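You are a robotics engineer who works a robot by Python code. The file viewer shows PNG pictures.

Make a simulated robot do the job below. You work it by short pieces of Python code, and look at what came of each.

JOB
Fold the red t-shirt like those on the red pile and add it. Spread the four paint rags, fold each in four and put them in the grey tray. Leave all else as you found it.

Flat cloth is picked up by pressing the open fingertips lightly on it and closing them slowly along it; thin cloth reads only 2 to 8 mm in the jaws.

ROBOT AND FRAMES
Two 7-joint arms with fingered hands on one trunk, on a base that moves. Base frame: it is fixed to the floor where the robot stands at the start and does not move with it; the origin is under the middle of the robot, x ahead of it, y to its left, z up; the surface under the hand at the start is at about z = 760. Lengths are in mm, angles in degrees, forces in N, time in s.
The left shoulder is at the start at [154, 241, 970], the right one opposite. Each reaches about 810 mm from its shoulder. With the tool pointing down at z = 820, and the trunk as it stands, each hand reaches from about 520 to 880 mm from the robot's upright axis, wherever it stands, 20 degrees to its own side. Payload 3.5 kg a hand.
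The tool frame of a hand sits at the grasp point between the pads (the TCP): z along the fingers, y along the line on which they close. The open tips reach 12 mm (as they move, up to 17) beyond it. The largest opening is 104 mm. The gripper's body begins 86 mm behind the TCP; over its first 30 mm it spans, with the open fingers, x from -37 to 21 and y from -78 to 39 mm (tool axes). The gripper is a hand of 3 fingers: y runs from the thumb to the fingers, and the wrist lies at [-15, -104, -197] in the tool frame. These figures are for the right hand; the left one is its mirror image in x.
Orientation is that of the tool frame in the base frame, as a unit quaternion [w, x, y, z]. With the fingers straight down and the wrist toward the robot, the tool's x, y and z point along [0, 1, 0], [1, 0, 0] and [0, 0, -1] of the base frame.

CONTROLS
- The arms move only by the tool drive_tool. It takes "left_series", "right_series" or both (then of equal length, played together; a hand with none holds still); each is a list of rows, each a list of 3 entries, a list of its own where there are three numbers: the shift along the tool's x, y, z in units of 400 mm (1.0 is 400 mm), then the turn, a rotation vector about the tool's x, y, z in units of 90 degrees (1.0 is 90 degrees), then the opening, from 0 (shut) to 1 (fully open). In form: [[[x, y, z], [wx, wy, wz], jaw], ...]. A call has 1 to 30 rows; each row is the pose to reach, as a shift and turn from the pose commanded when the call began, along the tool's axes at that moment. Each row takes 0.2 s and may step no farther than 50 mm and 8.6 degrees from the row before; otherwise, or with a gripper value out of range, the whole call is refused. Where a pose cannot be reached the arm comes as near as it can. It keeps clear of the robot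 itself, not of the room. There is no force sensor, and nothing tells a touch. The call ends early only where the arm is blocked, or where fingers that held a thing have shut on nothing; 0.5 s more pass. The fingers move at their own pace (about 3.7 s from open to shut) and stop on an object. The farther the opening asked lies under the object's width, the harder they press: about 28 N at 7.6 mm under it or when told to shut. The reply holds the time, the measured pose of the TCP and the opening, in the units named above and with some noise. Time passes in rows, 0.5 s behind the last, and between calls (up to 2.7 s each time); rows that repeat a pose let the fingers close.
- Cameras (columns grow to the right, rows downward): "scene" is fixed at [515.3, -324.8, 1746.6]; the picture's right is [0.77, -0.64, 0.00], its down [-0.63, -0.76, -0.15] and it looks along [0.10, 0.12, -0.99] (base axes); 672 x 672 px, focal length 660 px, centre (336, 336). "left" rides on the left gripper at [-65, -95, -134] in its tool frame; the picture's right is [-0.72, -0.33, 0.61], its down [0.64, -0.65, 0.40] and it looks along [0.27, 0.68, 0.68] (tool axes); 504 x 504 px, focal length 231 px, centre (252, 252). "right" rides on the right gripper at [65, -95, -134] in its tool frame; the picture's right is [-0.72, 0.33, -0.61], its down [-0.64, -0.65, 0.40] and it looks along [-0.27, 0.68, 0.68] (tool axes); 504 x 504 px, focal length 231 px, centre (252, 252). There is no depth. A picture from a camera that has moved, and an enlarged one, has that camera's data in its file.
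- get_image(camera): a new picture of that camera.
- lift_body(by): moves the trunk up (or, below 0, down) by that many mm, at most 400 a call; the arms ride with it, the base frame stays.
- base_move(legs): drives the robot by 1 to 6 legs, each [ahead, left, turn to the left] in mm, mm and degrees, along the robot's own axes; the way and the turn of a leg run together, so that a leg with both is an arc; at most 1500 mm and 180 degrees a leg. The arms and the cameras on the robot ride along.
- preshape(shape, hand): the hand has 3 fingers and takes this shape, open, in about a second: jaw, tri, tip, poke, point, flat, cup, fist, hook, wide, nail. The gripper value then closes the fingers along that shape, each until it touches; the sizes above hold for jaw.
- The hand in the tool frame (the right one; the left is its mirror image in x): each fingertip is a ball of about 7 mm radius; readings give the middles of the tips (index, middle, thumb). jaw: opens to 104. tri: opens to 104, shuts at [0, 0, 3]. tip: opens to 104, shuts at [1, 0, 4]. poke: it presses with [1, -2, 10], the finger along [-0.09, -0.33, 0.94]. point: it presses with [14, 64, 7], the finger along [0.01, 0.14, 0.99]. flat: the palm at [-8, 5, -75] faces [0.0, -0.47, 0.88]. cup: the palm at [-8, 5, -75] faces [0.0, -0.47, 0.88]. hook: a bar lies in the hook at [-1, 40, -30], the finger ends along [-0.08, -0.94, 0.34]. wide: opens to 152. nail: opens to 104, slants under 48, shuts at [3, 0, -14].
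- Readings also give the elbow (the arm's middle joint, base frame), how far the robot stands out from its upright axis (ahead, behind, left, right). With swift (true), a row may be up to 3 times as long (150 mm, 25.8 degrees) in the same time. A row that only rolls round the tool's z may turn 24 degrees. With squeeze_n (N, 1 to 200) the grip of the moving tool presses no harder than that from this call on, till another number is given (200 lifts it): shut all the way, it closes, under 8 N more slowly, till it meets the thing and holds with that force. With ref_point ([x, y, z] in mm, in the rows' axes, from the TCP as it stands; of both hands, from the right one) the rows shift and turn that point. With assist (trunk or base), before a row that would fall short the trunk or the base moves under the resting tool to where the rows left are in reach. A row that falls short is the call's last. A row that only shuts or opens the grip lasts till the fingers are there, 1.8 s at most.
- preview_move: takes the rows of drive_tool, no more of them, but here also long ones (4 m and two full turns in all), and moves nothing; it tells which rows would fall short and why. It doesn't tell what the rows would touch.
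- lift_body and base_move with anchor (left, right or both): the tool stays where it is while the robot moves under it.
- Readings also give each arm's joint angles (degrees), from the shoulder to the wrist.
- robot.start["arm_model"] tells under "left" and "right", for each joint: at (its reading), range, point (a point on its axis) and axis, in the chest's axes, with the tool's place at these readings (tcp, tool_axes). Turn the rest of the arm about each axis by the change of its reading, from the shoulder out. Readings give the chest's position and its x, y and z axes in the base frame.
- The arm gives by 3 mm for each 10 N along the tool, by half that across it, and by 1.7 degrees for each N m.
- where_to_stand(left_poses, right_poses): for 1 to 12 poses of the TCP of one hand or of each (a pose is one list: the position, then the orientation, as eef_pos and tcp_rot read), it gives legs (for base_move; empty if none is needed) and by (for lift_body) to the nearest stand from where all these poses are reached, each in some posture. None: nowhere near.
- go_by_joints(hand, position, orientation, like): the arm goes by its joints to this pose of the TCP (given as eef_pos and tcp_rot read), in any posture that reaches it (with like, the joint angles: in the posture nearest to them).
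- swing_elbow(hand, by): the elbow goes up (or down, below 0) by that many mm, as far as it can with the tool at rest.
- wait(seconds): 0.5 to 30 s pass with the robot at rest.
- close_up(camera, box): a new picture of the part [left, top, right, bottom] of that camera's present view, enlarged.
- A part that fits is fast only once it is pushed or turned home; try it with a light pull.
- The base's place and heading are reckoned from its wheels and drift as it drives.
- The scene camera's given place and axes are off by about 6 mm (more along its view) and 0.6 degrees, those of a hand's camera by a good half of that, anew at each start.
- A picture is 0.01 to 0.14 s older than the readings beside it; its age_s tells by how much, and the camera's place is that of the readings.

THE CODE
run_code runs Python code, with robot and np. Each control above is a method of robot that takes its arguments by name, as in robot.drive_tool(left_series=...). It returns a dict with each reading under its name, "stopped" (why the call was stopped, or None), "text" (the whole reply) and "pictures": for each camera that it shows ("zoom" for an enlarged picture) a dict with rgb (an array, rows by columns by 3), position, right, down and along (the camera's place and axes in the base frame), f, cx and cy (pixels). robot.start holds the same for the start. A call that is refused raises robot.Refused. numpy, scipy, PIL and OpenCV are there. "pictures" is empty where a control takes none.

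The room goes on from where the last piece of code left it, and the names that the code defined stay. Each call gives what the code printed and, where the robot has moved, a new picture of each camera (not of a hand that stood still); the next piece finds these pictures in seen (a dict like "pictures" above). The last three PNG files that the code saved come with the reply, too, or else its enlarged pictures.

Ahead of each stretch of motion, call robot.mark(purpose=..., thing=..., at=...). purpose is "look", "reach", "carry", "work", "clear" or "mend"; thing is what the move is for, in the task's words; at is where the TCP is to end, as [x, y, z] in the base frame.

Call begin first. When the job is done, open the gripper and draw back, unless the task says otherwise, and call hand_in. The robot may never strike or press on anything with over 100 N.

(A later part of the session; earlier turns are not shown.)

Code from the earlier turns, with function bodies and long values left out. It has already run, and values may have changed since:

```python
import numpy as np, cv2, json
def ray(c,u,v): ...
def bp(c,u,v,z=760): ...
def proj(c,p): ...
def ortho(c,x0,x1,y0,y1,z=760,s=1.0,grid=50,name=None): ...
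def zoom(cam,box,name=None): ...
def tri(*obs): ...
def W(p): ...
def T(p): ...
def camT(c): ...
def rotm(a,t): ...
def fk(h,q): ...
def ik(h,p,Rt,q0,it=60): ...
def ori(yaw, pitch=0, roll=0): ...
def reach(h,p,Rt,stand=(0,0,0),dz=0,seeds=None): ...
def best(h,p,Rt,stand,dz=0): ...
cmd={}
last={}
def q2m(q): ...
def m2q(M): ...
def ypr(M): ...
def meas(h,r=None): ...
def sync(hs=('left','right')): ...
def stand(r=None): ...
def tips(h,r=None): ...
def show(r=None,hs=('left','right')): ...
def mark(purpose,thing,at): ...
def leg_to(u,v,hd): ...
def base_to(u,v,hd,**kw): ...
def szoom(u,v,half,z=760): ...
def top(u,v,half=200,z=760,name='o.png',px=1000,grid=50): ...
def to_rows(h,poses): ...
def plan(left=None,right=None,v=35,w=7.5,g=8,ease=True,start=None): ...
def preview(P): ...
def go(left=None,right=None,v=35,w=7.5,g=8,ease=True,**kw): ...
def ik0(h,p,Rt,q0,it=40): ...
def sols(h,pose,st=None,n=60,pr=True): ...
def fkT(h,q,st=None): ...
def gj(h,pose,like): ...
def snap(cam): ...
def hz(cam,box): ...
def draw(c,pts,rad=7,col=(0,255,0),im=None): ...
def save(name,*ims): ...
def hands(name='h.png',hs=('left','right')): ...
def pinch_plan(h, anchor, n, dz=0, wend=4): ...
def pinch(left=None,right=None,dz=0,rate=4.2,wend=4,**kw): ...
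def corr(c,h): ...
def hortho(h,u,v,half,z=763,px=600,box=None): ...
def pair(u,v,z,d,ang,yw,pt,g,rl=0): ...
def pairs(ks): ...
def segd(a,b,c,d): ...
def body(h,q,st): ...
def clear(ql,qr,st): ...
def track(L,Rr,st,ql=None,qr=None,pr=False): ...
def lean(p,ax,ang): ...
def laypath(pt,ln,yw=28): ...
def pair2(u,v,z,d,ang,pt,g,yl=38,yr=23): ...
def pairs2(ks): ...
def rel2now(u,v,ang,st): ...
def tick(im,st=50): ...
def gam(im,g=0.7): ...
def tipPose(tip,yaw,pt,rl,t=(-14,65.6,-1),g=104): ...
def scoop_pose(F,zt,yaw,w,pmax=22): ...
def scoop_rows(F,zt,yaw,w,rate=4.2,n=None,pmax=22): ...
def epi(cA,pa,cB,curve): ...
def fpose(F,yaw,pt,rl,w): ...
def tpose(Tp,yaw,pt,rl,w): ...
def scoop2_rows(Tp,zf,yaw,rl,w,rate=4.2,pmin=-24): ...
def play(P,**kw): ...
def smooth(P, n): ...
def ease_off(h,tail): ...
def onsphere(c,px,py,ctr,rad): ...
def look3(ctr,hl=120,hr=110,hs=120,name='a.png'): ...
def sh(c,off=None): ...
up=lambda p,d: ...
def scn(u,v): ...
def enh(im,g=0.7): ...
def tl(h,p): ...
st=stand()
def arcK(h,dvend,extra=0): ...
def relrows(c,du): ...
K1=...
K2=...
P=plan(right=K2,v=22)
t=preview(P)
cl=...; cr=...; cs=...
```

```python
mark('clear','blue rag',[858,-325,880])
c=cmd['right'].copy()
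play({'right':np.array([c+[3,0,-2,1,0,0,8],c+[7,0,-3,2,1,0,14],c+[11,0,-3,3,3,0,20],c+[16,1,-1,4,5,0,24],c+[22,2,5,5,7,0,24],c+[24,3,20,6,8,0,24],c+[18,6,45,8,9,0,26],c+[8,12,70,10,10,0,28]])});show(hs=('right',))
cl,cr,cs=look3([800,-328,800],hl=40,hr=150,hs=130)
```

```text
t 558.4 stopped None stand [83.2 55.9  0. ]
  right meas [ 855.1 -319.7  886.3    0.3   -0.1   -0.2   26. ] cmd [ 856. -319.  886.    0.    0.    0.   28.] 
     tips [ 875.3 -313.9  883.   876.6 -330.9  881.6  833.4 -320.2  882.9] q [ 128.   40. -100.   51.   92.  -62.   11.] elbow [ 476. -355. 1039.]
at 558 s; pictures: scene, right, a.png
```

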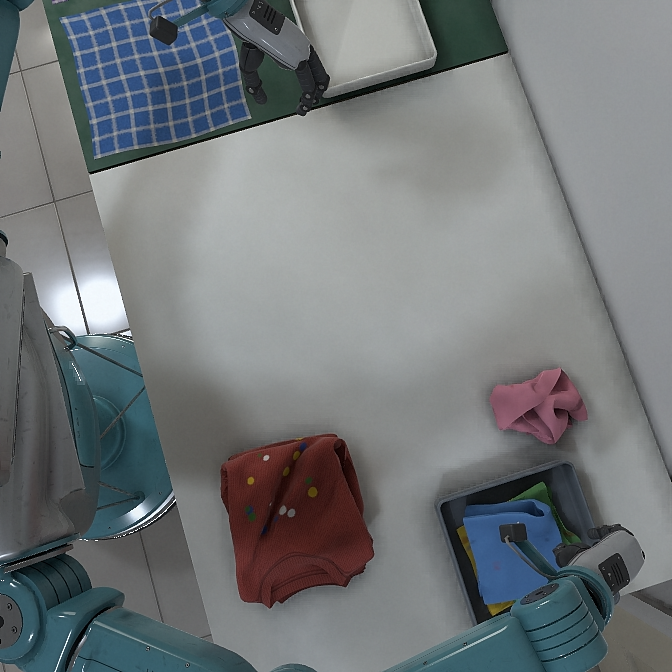

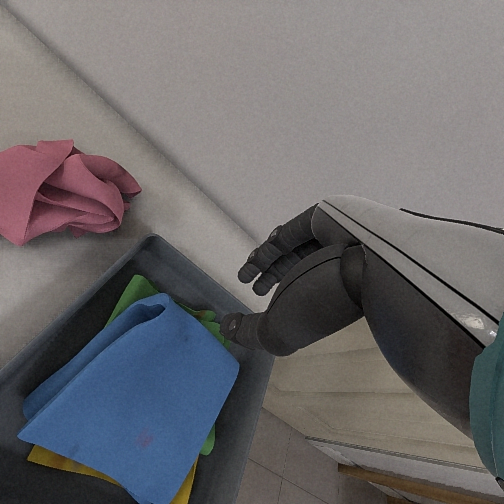

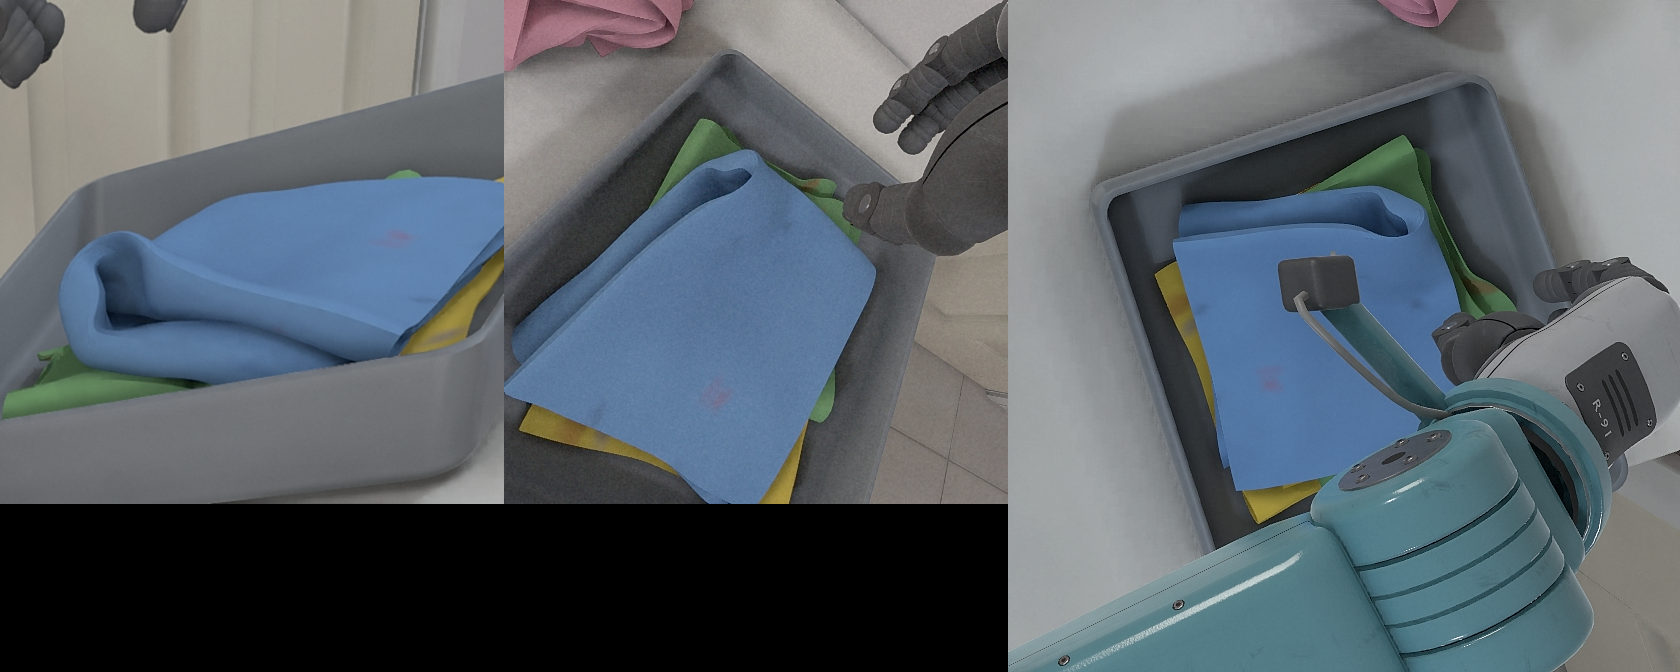

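```python
cs=top(895,-150,85,z=775,name='o.png',px=1000,grid=20)
p=proj(snap('right'),np.array([895,-150,780.]));print(p)
cr=corr(hz('right',[0,110,160,270]),'right')
p=proj(snap('left'),np.array([895,-150,780.]));print(p)
cl=corr(hz('left',[p[0]-35,p[1]-35,p[0]+35,p[1]+35]),'left')
save('a.png',enh(cl['rgb'],0.8),enh(cr['rgb'],0.7),enh(cs['rgb'],0.8))
```

```text
[ 69.6 192.8]
[329.2 123.3]
at 558 s; pictures: o.png, a.png
```

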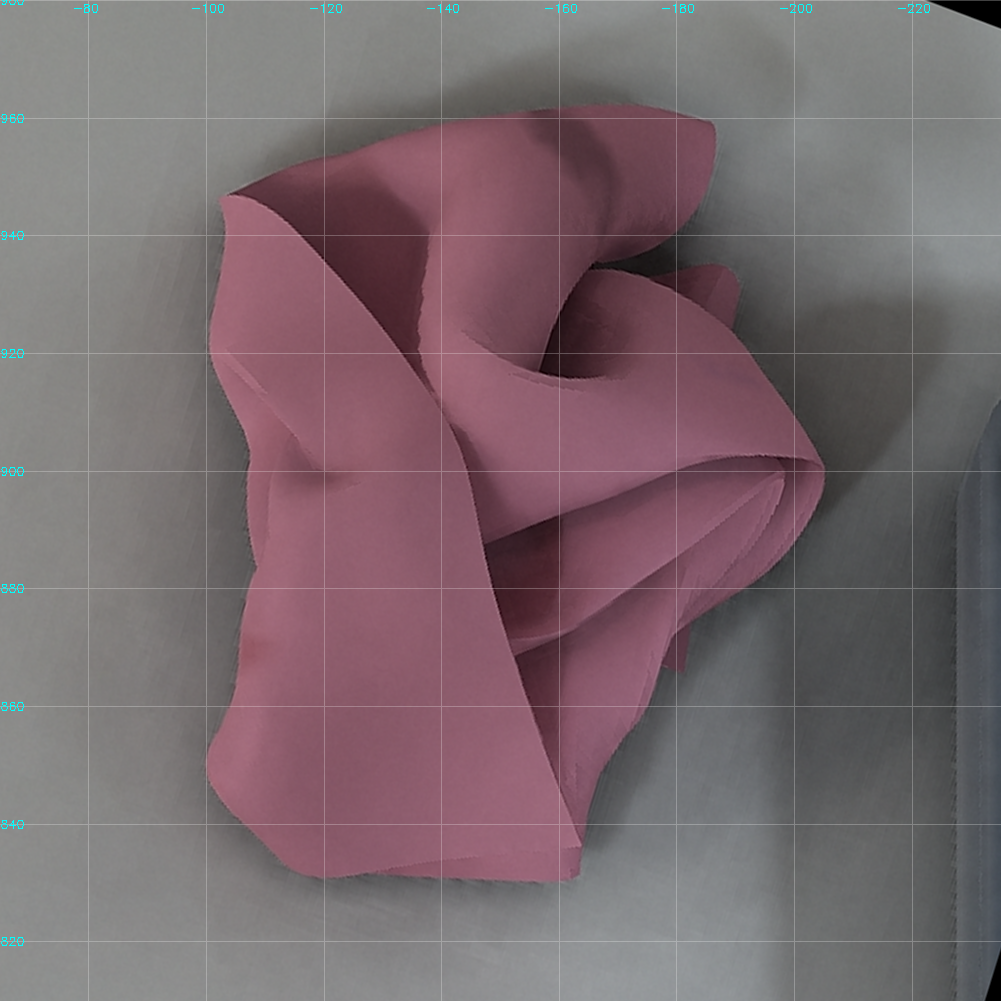

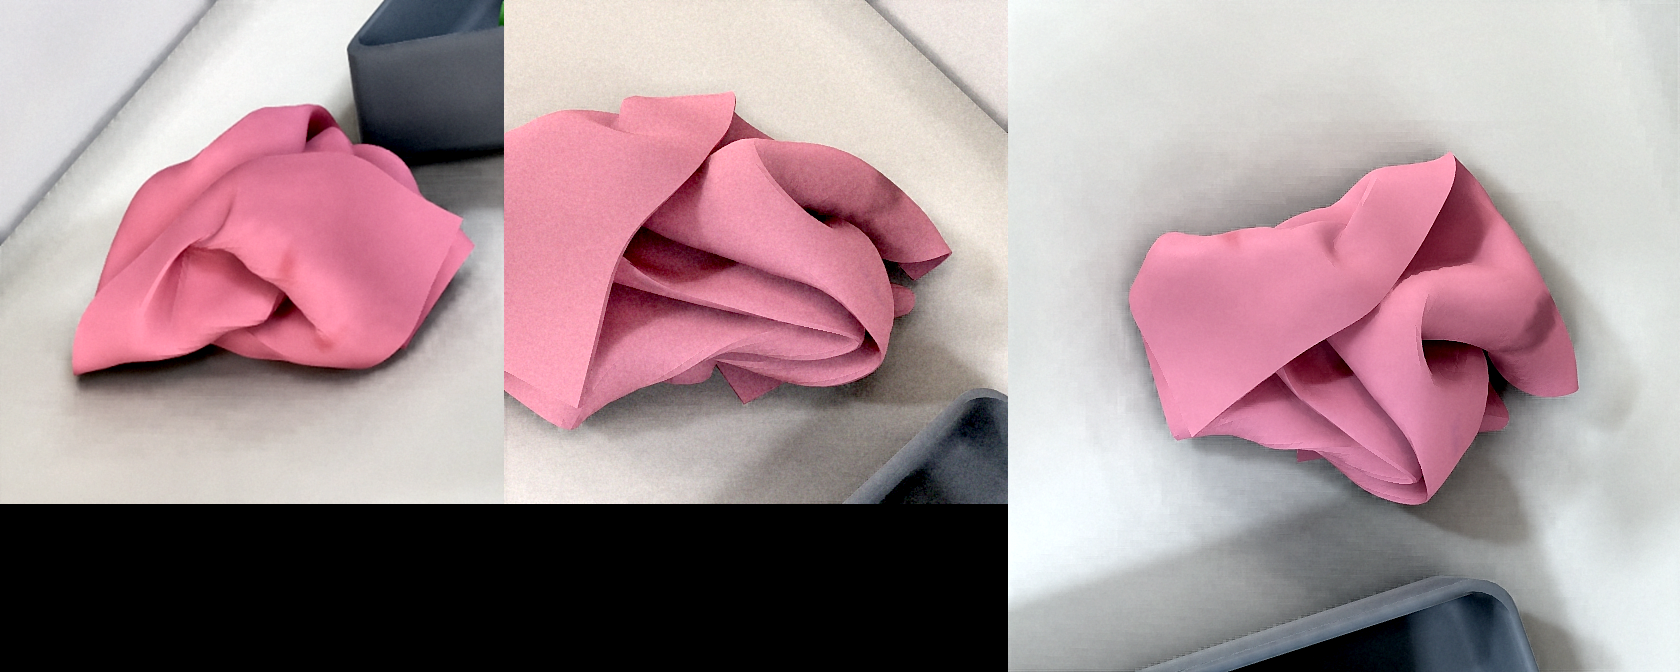

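```python
print('P1',tri((cl,462,217),(cr,75,408),(cs,183,436)))
print('2nd',tri((cl,473,245),(cr,66,429),(cs,175,440)))
edge_s=[(183,436),(215,408),(245,385),(268,370),(315,340),(365,312),(390,280)]
for px in[(82,380),(92,340),(102,300),(112,262),(135,228),(180,182)]:
    print('edge',px,epi(cr,px,cs,edge_s))
low_s=[(175,440),(200,434),(230,436),(262,441),(290,447),(320,462)]
for px in[(85,412),(105,398),(135,389),(170,380),(210,362)]:
    print('low',px,epi(cr,px,cs,low_s))
near_l=[(462,217),(445,255),(425,295),(412,335),(390,360)]
for px in[(165,410),(150,365),(138,335)]:
    print('near',px,epi(cs,px,cl,near_l))
print('corner2',tri((cr,240,403),(cs,289,461)))
p=proj(snap('right'),np.array([845,-162,785.]));a=corr(hz('right',[0,p[1]-30,70,p[1]+40]),'right')
p=proj(snap('left'),np.array([840,-160,785.]));b=corr(hz('left',[p[0]-15,p[1]-15,p[0]+15,p[1]+15]),'left')
save('a.png',enh(a['rgb'],0.9),enh(b['rgb'],0.9))
```

```text
P1 (array([ 834.4, -164.5,  785.9]), [0.7, 1.6, 1.9])
2nd (array([ 832.5, -164.9,  776.8]), [0.5, 0.9, 1.1])
edge (82, 380) (array([ 842.8, -159.6,  781.9]), [0.0, 0.0])
edge (92, 340) (array([ 849.7, -155.7,  790.1]), [0.0, 0.0])
edge (102, 300) (array([ 855.9, -152.3,  799.3]), [0.0, 0.0])
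edge (112, 262) (array([ 861.1, -149.8,  808.8]), [0.1, 0.1])
edge (135, 228) (array([ 870.2, -147. ,  813. ]), [0.1, 0.1])
edge (180, 182) (array([ 887. , -142.9,  816.2]), [0.1, 0.1])
low (85, 412) (array([ 838.6, -164.3,  775.6]), [0.0, 0.0])
low (105, 398) (array([ 843.2, -165.3,  779.2]), [0.0, 0.0])
low (135, 389) (array([ 849.3, -167.7,  780. ]), [0.1, 0.1])
low (170, 380) (array([ 856.2, -171.2,  781.7]), [0.0, 0.0])
low (210, 362) (array([ 863.5, -175.8,  790.2]), [0.0, 0.0])
near (165, 410) (array([ 829.4, -153.2,  791.5]), [0.0, 0.0])
near (150, 365) (array([ 831.5, -138.9,  783.3]), [0.0, 0.0])
near (138, 335) (array([ 832.3, -129. ,  777.8]), [0.0, 0.0])
corner2 (array([ 868.9, -182. ,  765.4]), [0.6, 0.6])
at 558 s; pictures: a.png
```

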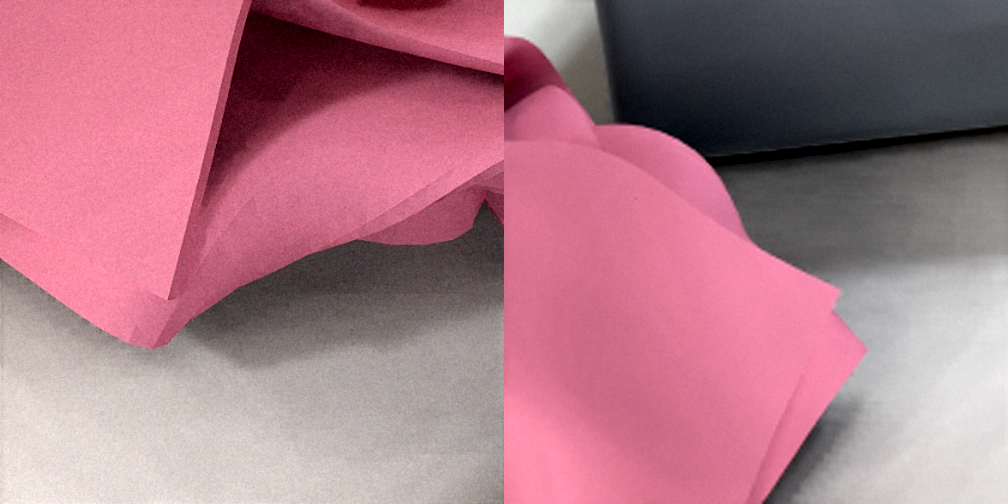

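```python
E0=np.array(tpose((856,-172,800),64,26,0,52));print(E0)
mark('reach','pink rag',E0)
P=plan(right=[[852,-250,890,25,9,0,38],[860,-175,865,52,21,0,48],up(E0,16),E0],v=30);t=preview(P);print(len(P['right']),t[:200])
E2=np.array(tpose((850,-143,801),64,26,0,52));print(reach('right',E2[:3],ori(*E2[3:6]),st,0,last['r']['right_joint angles']))
if 'short' not in t:
    play(P);show(hs=('right',))
    cl,cr,cs=look3([850,-160,795],hl=25,hr=60,hs=70)
```

```text
[ 868.6 -146.2  817.6   64.    26.     0.    52. ]
11 every row is in reach
right fingertips at the last pose, as now bent (base frame): [[756.0, -452.0, 824.0], [767.0, -465.0, 824.0], [730.0, -482.0, 806.0]]
(array([ 98.9,  23.9, -50.2,  36. , 110.6, -67.5, -66.4]), np.float64(3.6983011841567203e-13), np.float64(34.04038039704707))
t 561.2 stopped None stand [83.2 55.8  0. ]
  right meas [ 867.2 -146.6  817.5   64.1   26.2   -0.1   49.9] cmd [ 868.6 -146.2  817.6   64.    26.     0.    52. ] 
     tips [ 875.1 -116.5  828.1  890.9 -122.3  828.6  854.6 -173.1  799.6] q [106.  20. -64.  14. 127. -73. -81.] elbow [ 528. -257.  959.]
at 561 s; pictures: scene, right, a.png
```

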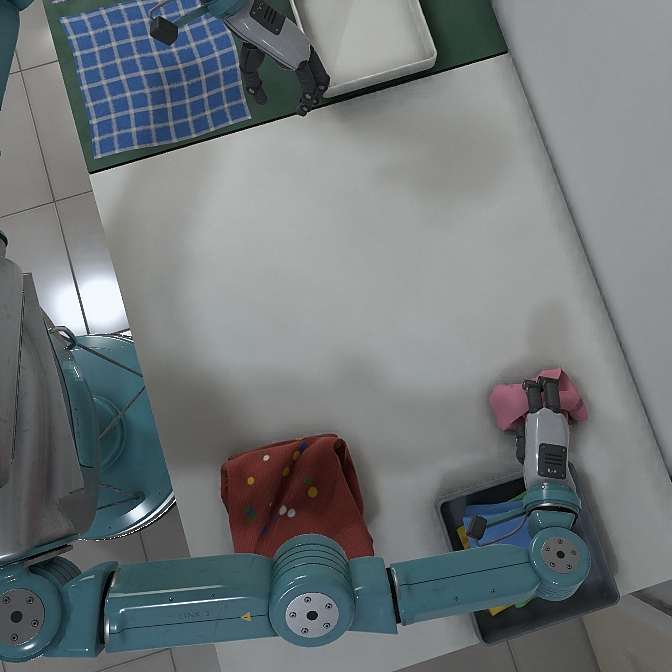

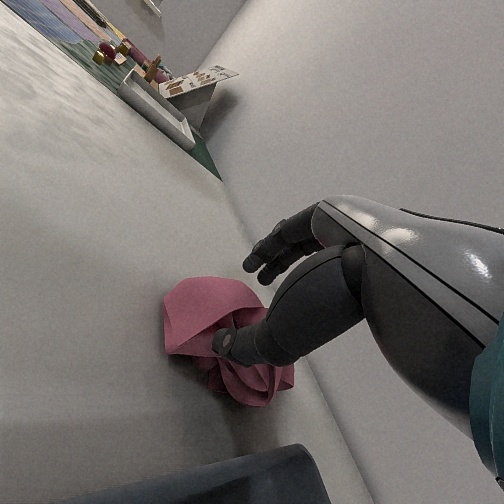

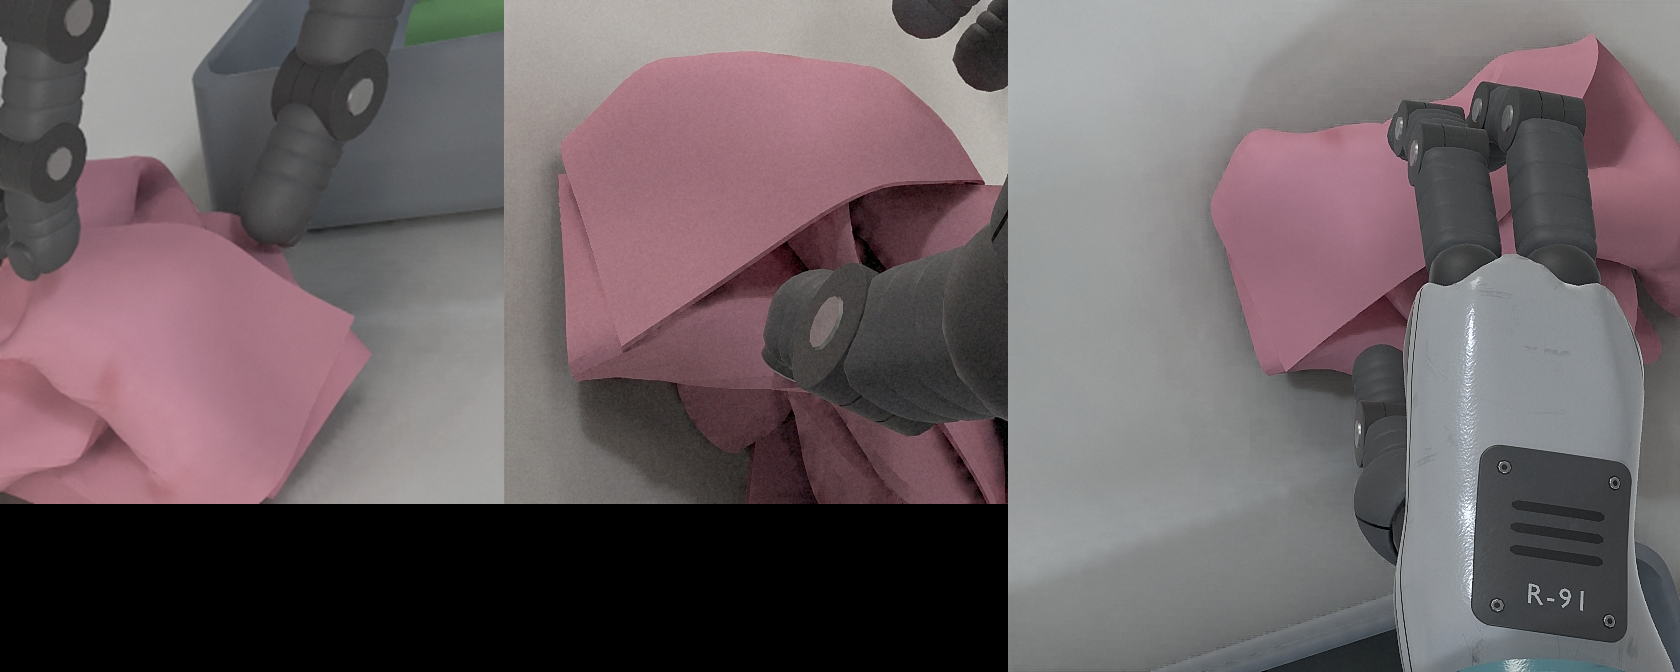

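```python
print('P1',tri((cr,622-504,350),(cl,354,317),(cs,1281-1008,370)))
es=[(1281-1008,370),(1320-1008,340),(1365-1008,305),(1400-1008,280),(1425-1008,263)]
for px in[(660,324),(700,296),(740,270),(780,243),(820,216)]:
    print(px,epi(cr,(px[0]-504,px[1]),cs,es),epi(cr,(px[0]-504,px[1]),cl,[(354,317),(300,285),(250,252),(215,232),(180,224)]))
print(tips('right'))
print([ (proj(cr,np.array(p,float))+[504,0]).round() for p in[(854.6,-173,799.6),(853,-153,795),(850,-143,801)]])
```

```text
P1 (array([ 834.5, -166.5,  781.8]), [3.8, 3.2, 3.9])
(660, 324) (array([ 846.4, -159.5,  773.4]), [0.0, 0.0]) (array([ 836.9, -167.8,  785. ]), [0.0, 0.0])
(700, 296) (array([ 850.4, -157.1,  779.5]), [0.0, 0.0]) (array([ 840.9, -165.4,  790.1]), [0.0, 0.0])
(740, 270) (array([ 855.1, -154.6,  785.2]), [0.0, 0.0]) (array([ 845.1, -163.1,  795.4]), [0.0, 0.0])
(780, 243) (array([ 859.4, -152.1,  791.5]), [0.0, 0.0]) (array([ 849.2, -160.8,  800.9]), [0.1, 0.1])
(820, 216) (array([ 863.6, -149.9,  798.4]), [0.0, 0.0]) (array([ 853.5, -158.3,  806.7]), [0.0, 0.0])
[[ 875.1 -116.5  828.1]
 [ 890.9 -122.3  828.6]
 [ 854.6 -173.1  799.6]]
[array([815., 322.]), array([766., 228.]), array([765., 157.])]
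at 561 s; pictures: none, as the robot has not moved
```

```python
tp=tips('right');print(proj(cl,tp),proj(cs,tp)+[1008,0],proj(cr,tp)+[504,0])
d=proj(cl,tp[2])-[274,214];print(d)
for px in[(622,350),(660,324),(700,296),(740,270),(780,243),(820,216)]:
    print(px,epi(cr,(px[0]-504,px[1]),cl,np.array([(354,317),(300,285),(250,252),(215,232),(180,224)])+d))
```

```text
[[ 46.  274.7]
 [ -5.5 264.6]
 [276.5 243.4]] [[1418.8  146.2]
 [1484.9  149.6]
 [1387.   383.9]] [[923.4   6.8]
 [983.3  52. ]
 [815.2 322.7]]
[ 2.5 29.4]
(622, 350) (array([ 835.9, -167.8,  777.3]), [0.3, 0.3])
(660, 324) (array([ 839.4, -165.6,  782. ]), [0.0, 0.0])
(700, 296) (array([ 843.4, -163.2,  787.3]), [0.0, 0.0])
(740, 270) (array([ 847.6, -160.9,  792.7]), [0.0, 0.0])
(780, 243) (array([ 851.8, -158.5,  798.5]), [0.1, 0.1])
(820, 216) (array([ 856.5, -155.9,  804.3]), [0.0, 0.0])
at 561 s; pictures: none, as the robot has not moved
```

```python
K=[tpose((856,-168,795.5),64,26,0,52),tpose((855,-158,795),64,26,0,52),tpose((852,-149,798),64,26,0,52)]
P=plan(right=K,v=8);t=preview(P);print(len(P['right']),t[:200])
if 'short' not in t:
    play(P);show(hs=('right',))
    cl,cr,cs=look3([850,-155,795],hl=25,hr=60,hs=70)
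```

```text
5 every row is in reach
right fingertips at the last pose, as now bent (base frame): [[768.0, -423.0, 826.0], [780.0, -435.0, 827.0], [727.0, -466.0, 798.0]]
t 562.5 stopped None stand [83.2 55.8  0. ]
  right meas [ 863.8 -123.9  815.5   64.    26.1   -0.2   49.9] cmd [ 864.6 -123.2  815.6   64.    26.     0.    52. ] 
     tips [ 871.9  -93.8  826.   887.6  -99.7  826.6  851.3 -150.4  797.7] q [104.  26. -69.  32. 130. -64. -73.] elbow [ 518. -286.  944.]
at 563 s; pictures: scene, right, a.png
```

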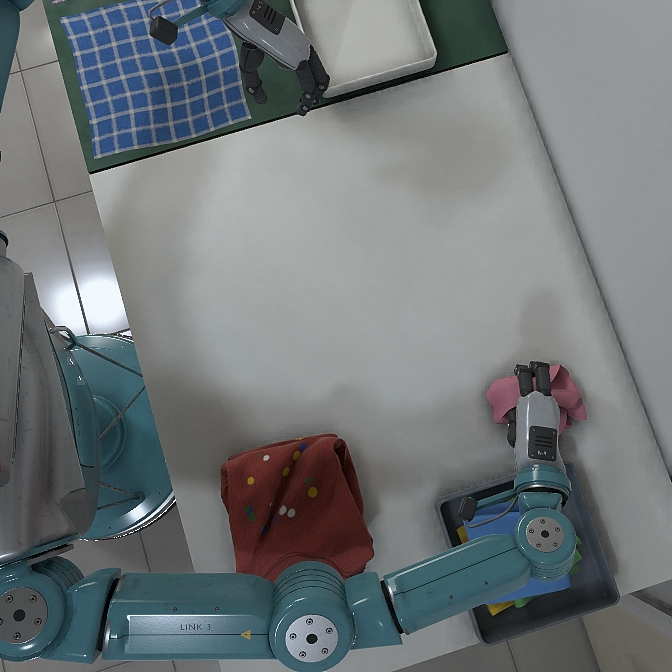

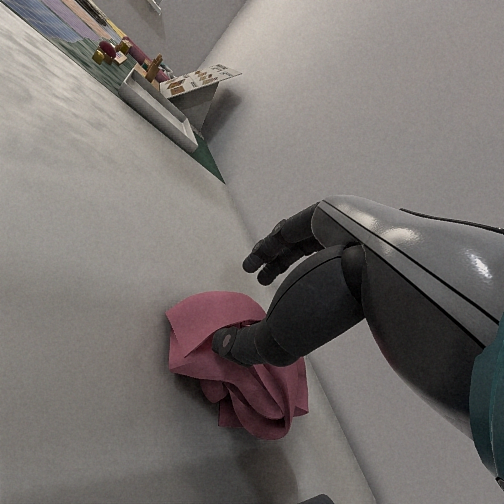

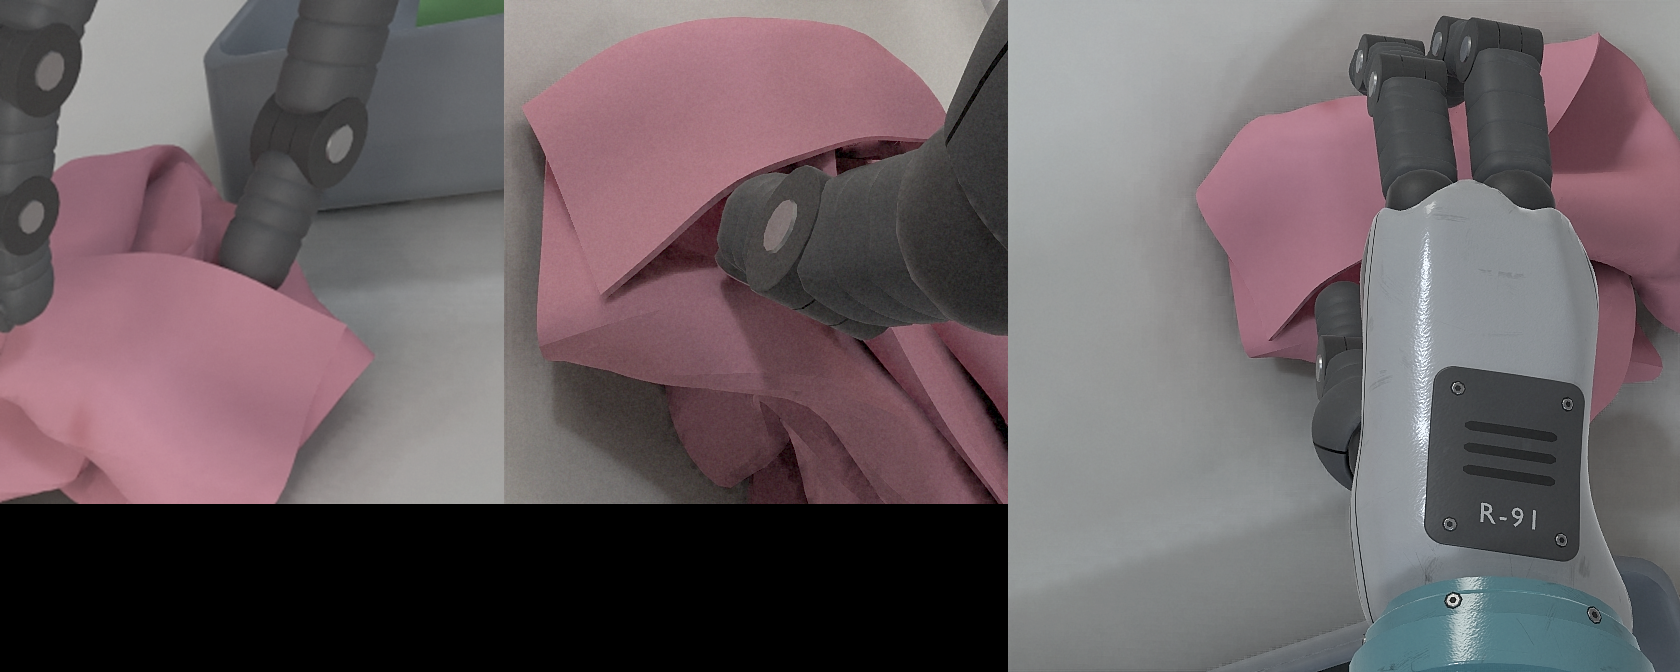

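```python
n=12;rows=[]
for i in range(1,n+1):
    f=i/n;w=52*(1-f)
    Tp=np.array([852,-149,798.])+np.array([-3,7,0])*min(1,f*1.5)+[0,0,-2*np.sin(np.pi*min(1,f*1.2))+3*max(0,f-0.7)/0.3]
    p=tpose(Tp,64+5*f,26-12*min(1,f*1.6),-10*min(1,f*1.6),w);rows.append(p)
rows.append(rows[-1]);P={'right':np.array(rows)};t=preview(P);print(t[:100])
if 'short' not in t:
    play(P,squeeze_n=12);show(hs=('right',))
    cl,cr,cs=look3([850,-140,800],hl=25,hr=60,hs=70)
```

```text
every row is in reach
right fingertips at the last pose, as now bent (base frame): [[751.0, -425.0, 
t 565.6 stopped None stand [83.2 55.8  0. ]
  right meas [ 850.7 -134.3  806.5   68.9   14.1  -10.     0. ] cmd [ 851.5 -133.9  806.4   69.    14.   -10.     0. ] 
     tips [ 846.9 -129.2  802.8  862.6 -137.3  803.6  848.9 -142.1  801. ] q [106.  32. -76.  50. 118. -58. -64.] elbow [ 504. -319.  954.]
at 567 s; pictures: scene, right, a.png
```

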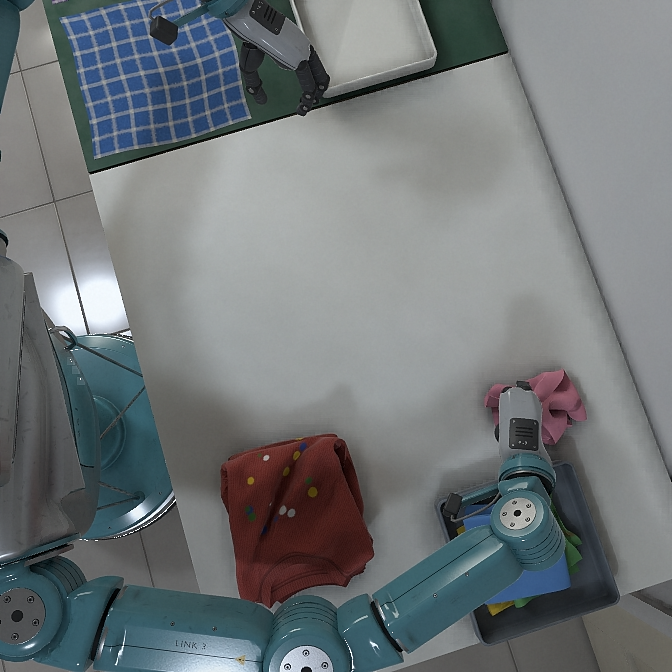

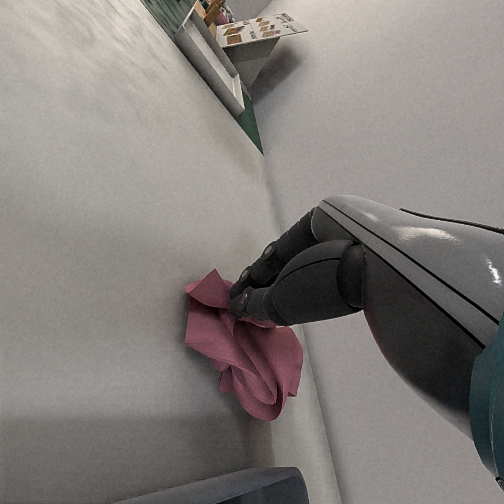

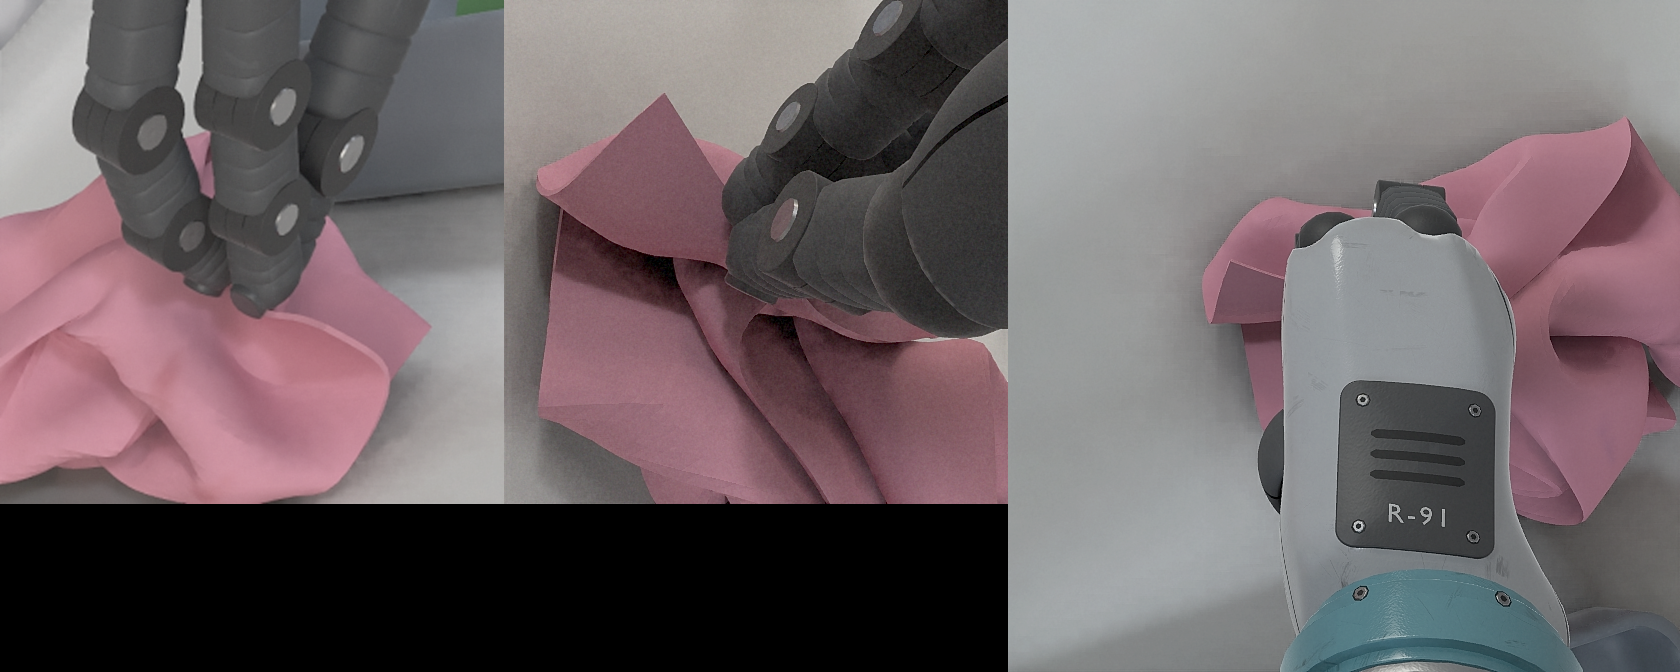

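```python
mark('carry','pink rag',[675,50,1100])
c=cmd['right'].copy()
go(right=[c+[-2,2,14,0,0,0,0],c+[-8,8,45,0,-2,3,0]],v=14);show(hs=('right',))
cl,cr,cs=look3([850,-140,820],hl=35,hr=90,hs=90)
```

```text
t 568.1 stopped None stand [83.2 55.8  0. ]
  right meas [ 842.6 -126.3  852.6   69.    12.2   -6.8    0. ] cmd [ 843.5 -125.9  851.4   69.    12.    -7.     0. ] 
     tips [ 839.3 -121.   849.   853.6 -127.7  848.8  842.2 -130.7  847.7] q [112.  30. -76.  47. 117. -66. -59.] elbow [ 511. -307.  981.]
at 568 s; pictures: scene, right, a.png
```

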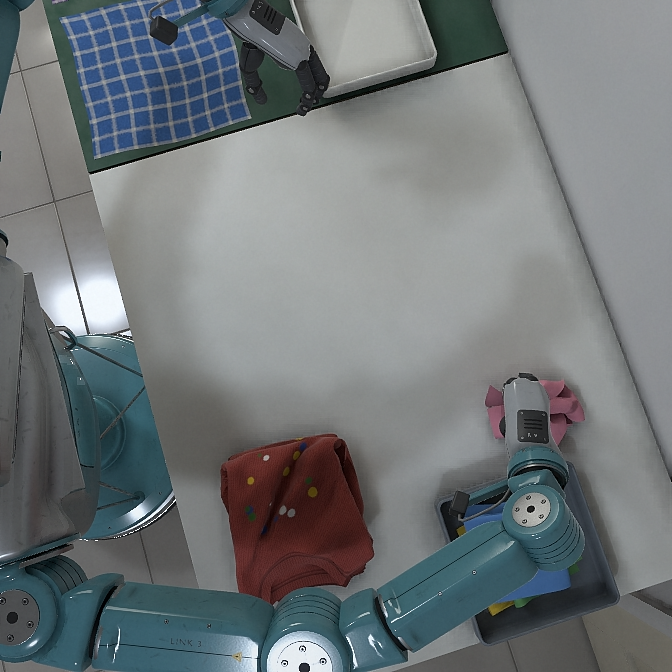

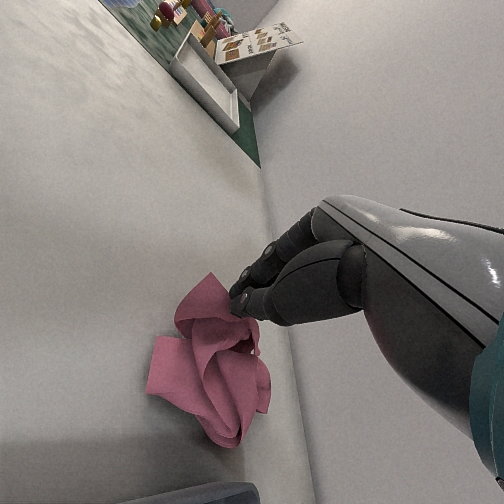

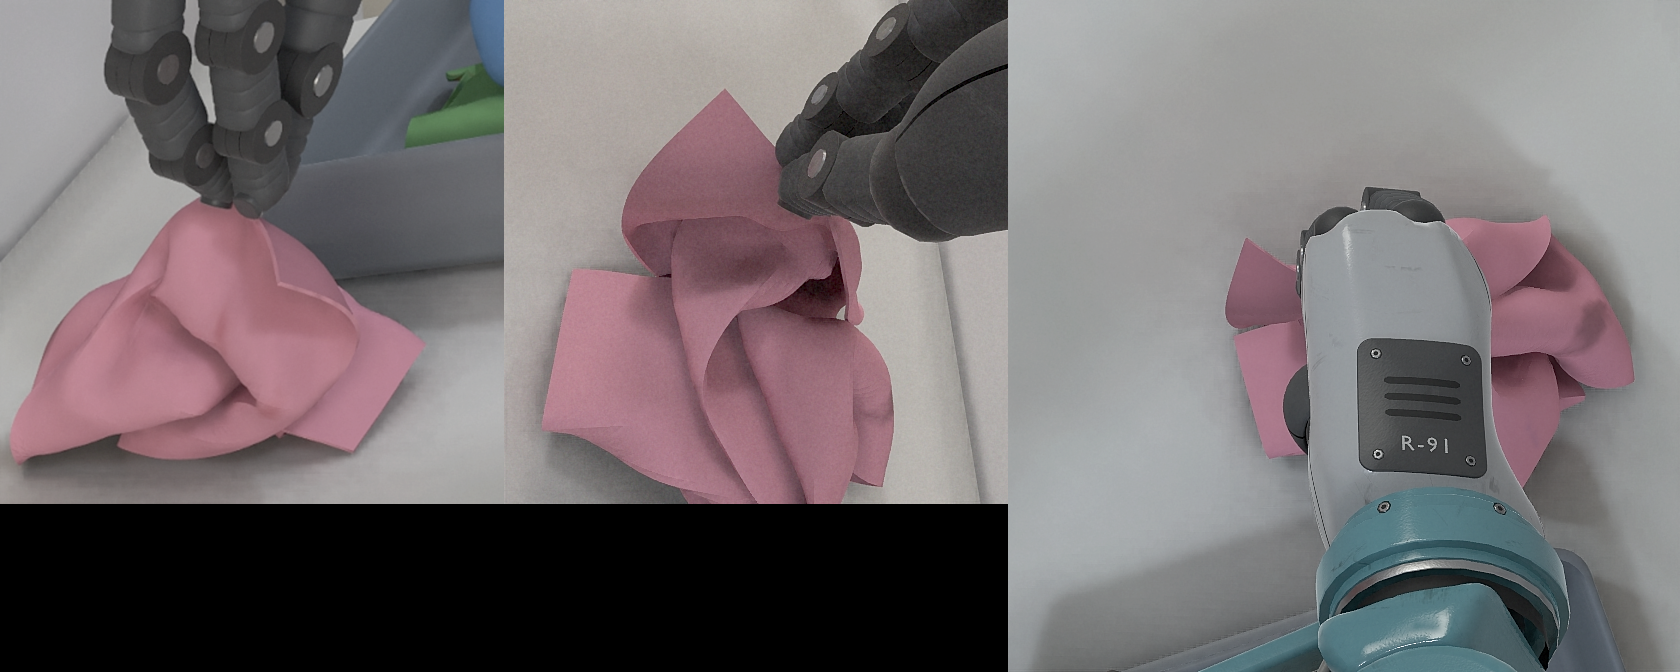

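```python
K=[[828,-105,915,62,10,-3,0],[785,-50,1000,48,7,0,0],[725,15,1065,30,5,4,0],[670,50,1095,18,4,8,0]]
P=plan(right=K,v=22,w=5);t=preview(P);print(len(P['right']),t[:100])
print(track([cmd['left']]*len(P['right']),P['right'],st,ql=last['r']['left_joint angles'],qr=last['r']['right_joint angles']))
if 'short' not in t:
    play(P);show(hs=('right',))
    cl,cr,cs=look3([670,50,900],hl=130,hr=150,hs=130)
```

```text
18 every row is in reach
right fingertips at the last pose, as now bent (base frame): [[639.0, -207.0, 
(0, 26, 267)
t 572.4 stopped None stand [83.2 55.8  0. ]
  right meas [ 669.1   49.6 1095.5   18.     3.9    8.     0. ] cmd [ 670.   50. 1095.   18.    4.    8.    0.] 
     tips [ 670.2   56.2 1092.8  674.1   41.4 1088.8  664.5   47.9 1091.1] q [154.  20. -90.  81. 102. -77.  51.] elbow [ 453. -256. 1172.]
at 575 s; pictures: scene, right, a.png
```

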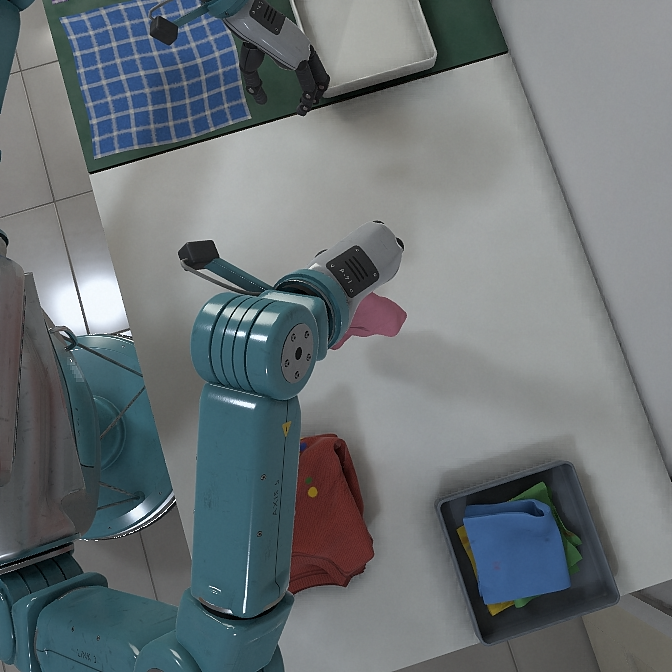

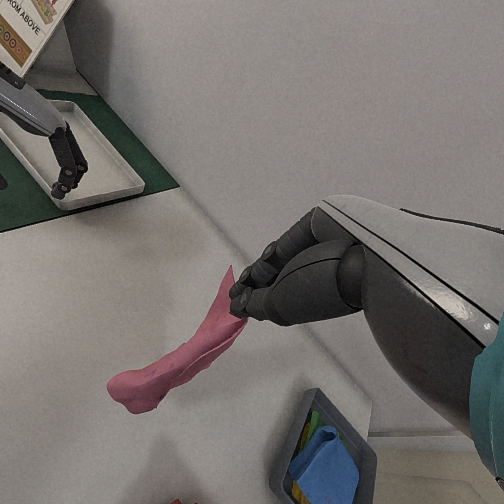

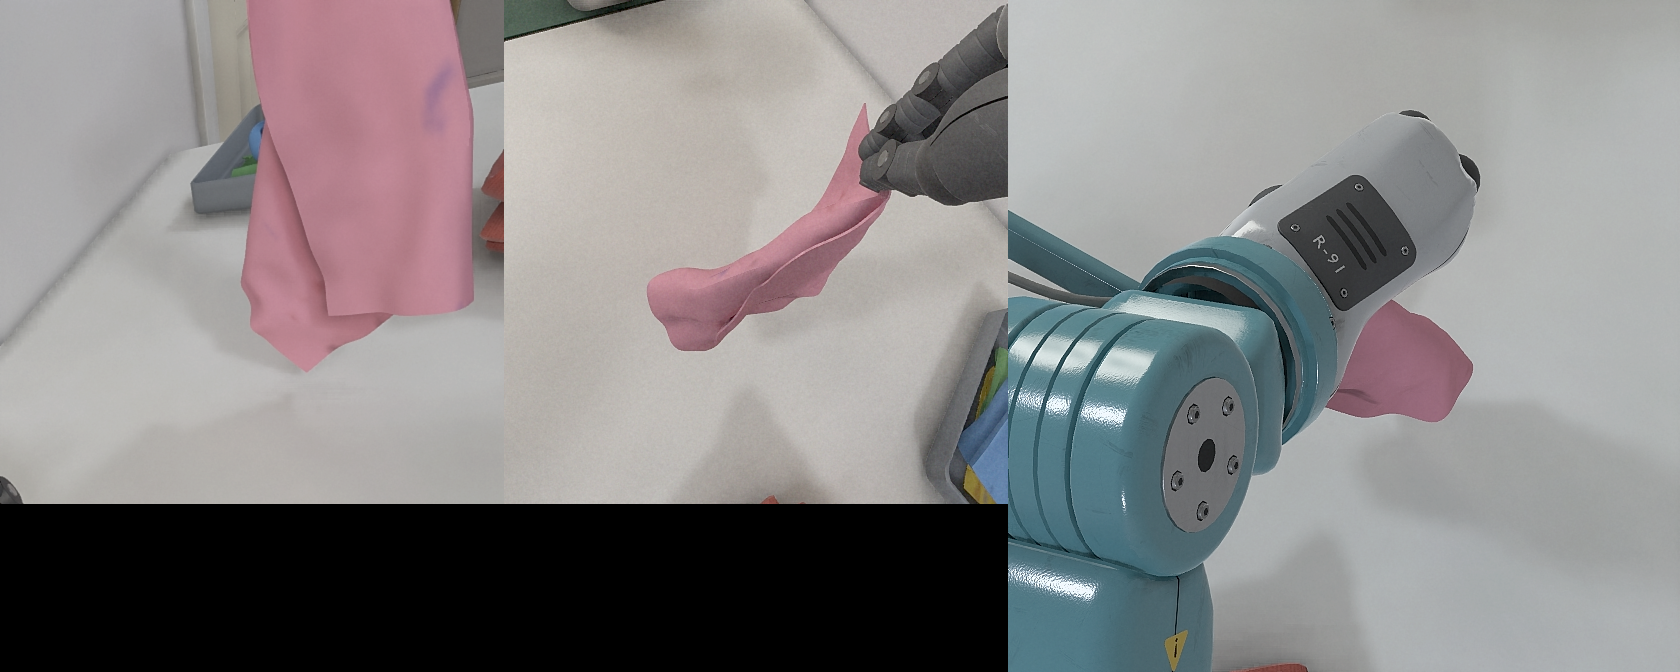

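```python
G=cmd['right'][:3]
cl0=cl
for rad in (225,235,245): print(rad,onsphere(cl,327,315,G,rad))
print('bottom',onsphere(cl,306,372,G,305),onsphere(cl,306,372,G,315))
for px in[(400,316),(465,305)]: print(px,onsphere(cl,*px,G,240),onsphere(cl,*px,G,250))
f=snap('left');a=corr(hz('left',[300,0,504,204]),'left');b=corr(hz('right',[95,250,270,425]),'right')
save('a.png',gam(f['rgb'],0.8),enh(a['rgb'],0.9),enh(b['rgb'],0.8))
print(cl['position'],cr['position'])
```

```text
225 [array([602.2, 227.2, 974.1]), array([640.3, 101.6, 878. ])]
235 [array([596.5, 246.2, 988.6]), array([646. ,  82.6, 863.5])]
245 [array([ 591.7,  262.2, 1000.8]), array([650.8,  66.7, 851.3])]
bottom [array([ 570.3,  335.2, 1053.4]), array([666. ,  54.2, 790.1])] [array([ 566.6,  345.9, 1063.4]), array([669.6,  43.6, 780.1])]
(400, 316) [array([582.2, 246.7, 989.2]), array([610.1,  83.9, 865.1])] [array([ 579.3,  263.7, 1002.1]), array([613. ,  67. , 852.2])]
(465, 305) [array([572.5, 241.7, 988.5]), array([584.7,  85.2, 873.5])] [array([ 571.1,  259.9, 1001.8]), array([586.1,  67. , 860.1])]
[ 563.8  354.1 1071.1] [ 556.6   60.4 1231.1]
at 579 s; pictures: a.png
```

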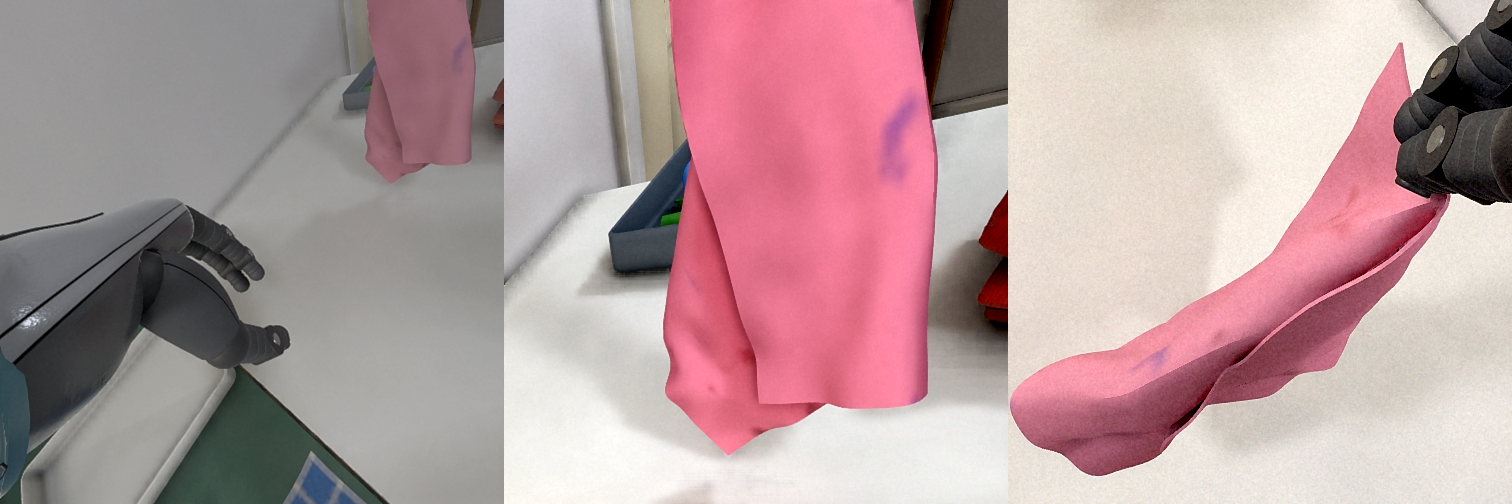

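```python
mark('reach','pink rag',[640,50,875])
P=plan(left=[[680,240,925,-32,2,-32,38],[680,140,915,-32,2,-45,34]],right=[[670,50,1093,40,5,5,0],[670,50,1090,62,6,2,0]],v=22,w=4.5);t=preview(P);print(len(P['right']),t[:100])
print(track(P['left'],P['right'],st,ql=last['r']['left_joint angles'],qr=last['r']['right_joint angles']))
if 'short' not in t:
    play(P);show()
    cl,cr,cs=look3([650,50,880],hl=130,hr=130,hs=130)
```

```text
11 every row is in reach
left fingertips at the last pose, as now bent (base frame): [[691.0, -159.0, 9
(0, 27, 147)
t 581.3 stopped None stand [83.2 55.8  0. ]
  left meas [680.4 140.  914.5 -31.6   1.8 -45.   34.3] cmd [680. 140. 915. -32.   2. -45.  34.] 
     tips [697.1 120.7 915.8 703.3 131.7 904.5 657.7 152.2 911.7] q [111.  47. -76.  94. 119. -53.  24.] elbow [460. 502. 976.]
  right meas [ 669.2   49.4 1090.9   62.     6.     2.1    0. ] cmd [ 670.   50. 1090.   62.    6.    2.    0.] 
     tips [ 665.7   54.9 1087.7  679.1   46.8 1085.3  667.4   44.9 1086.4] q [142.  20. -76.  70. 115. -78.  -2.] elbow [ 486. -258. 1125.]
at 582 s; pictures: scene, right, left, a.png
```

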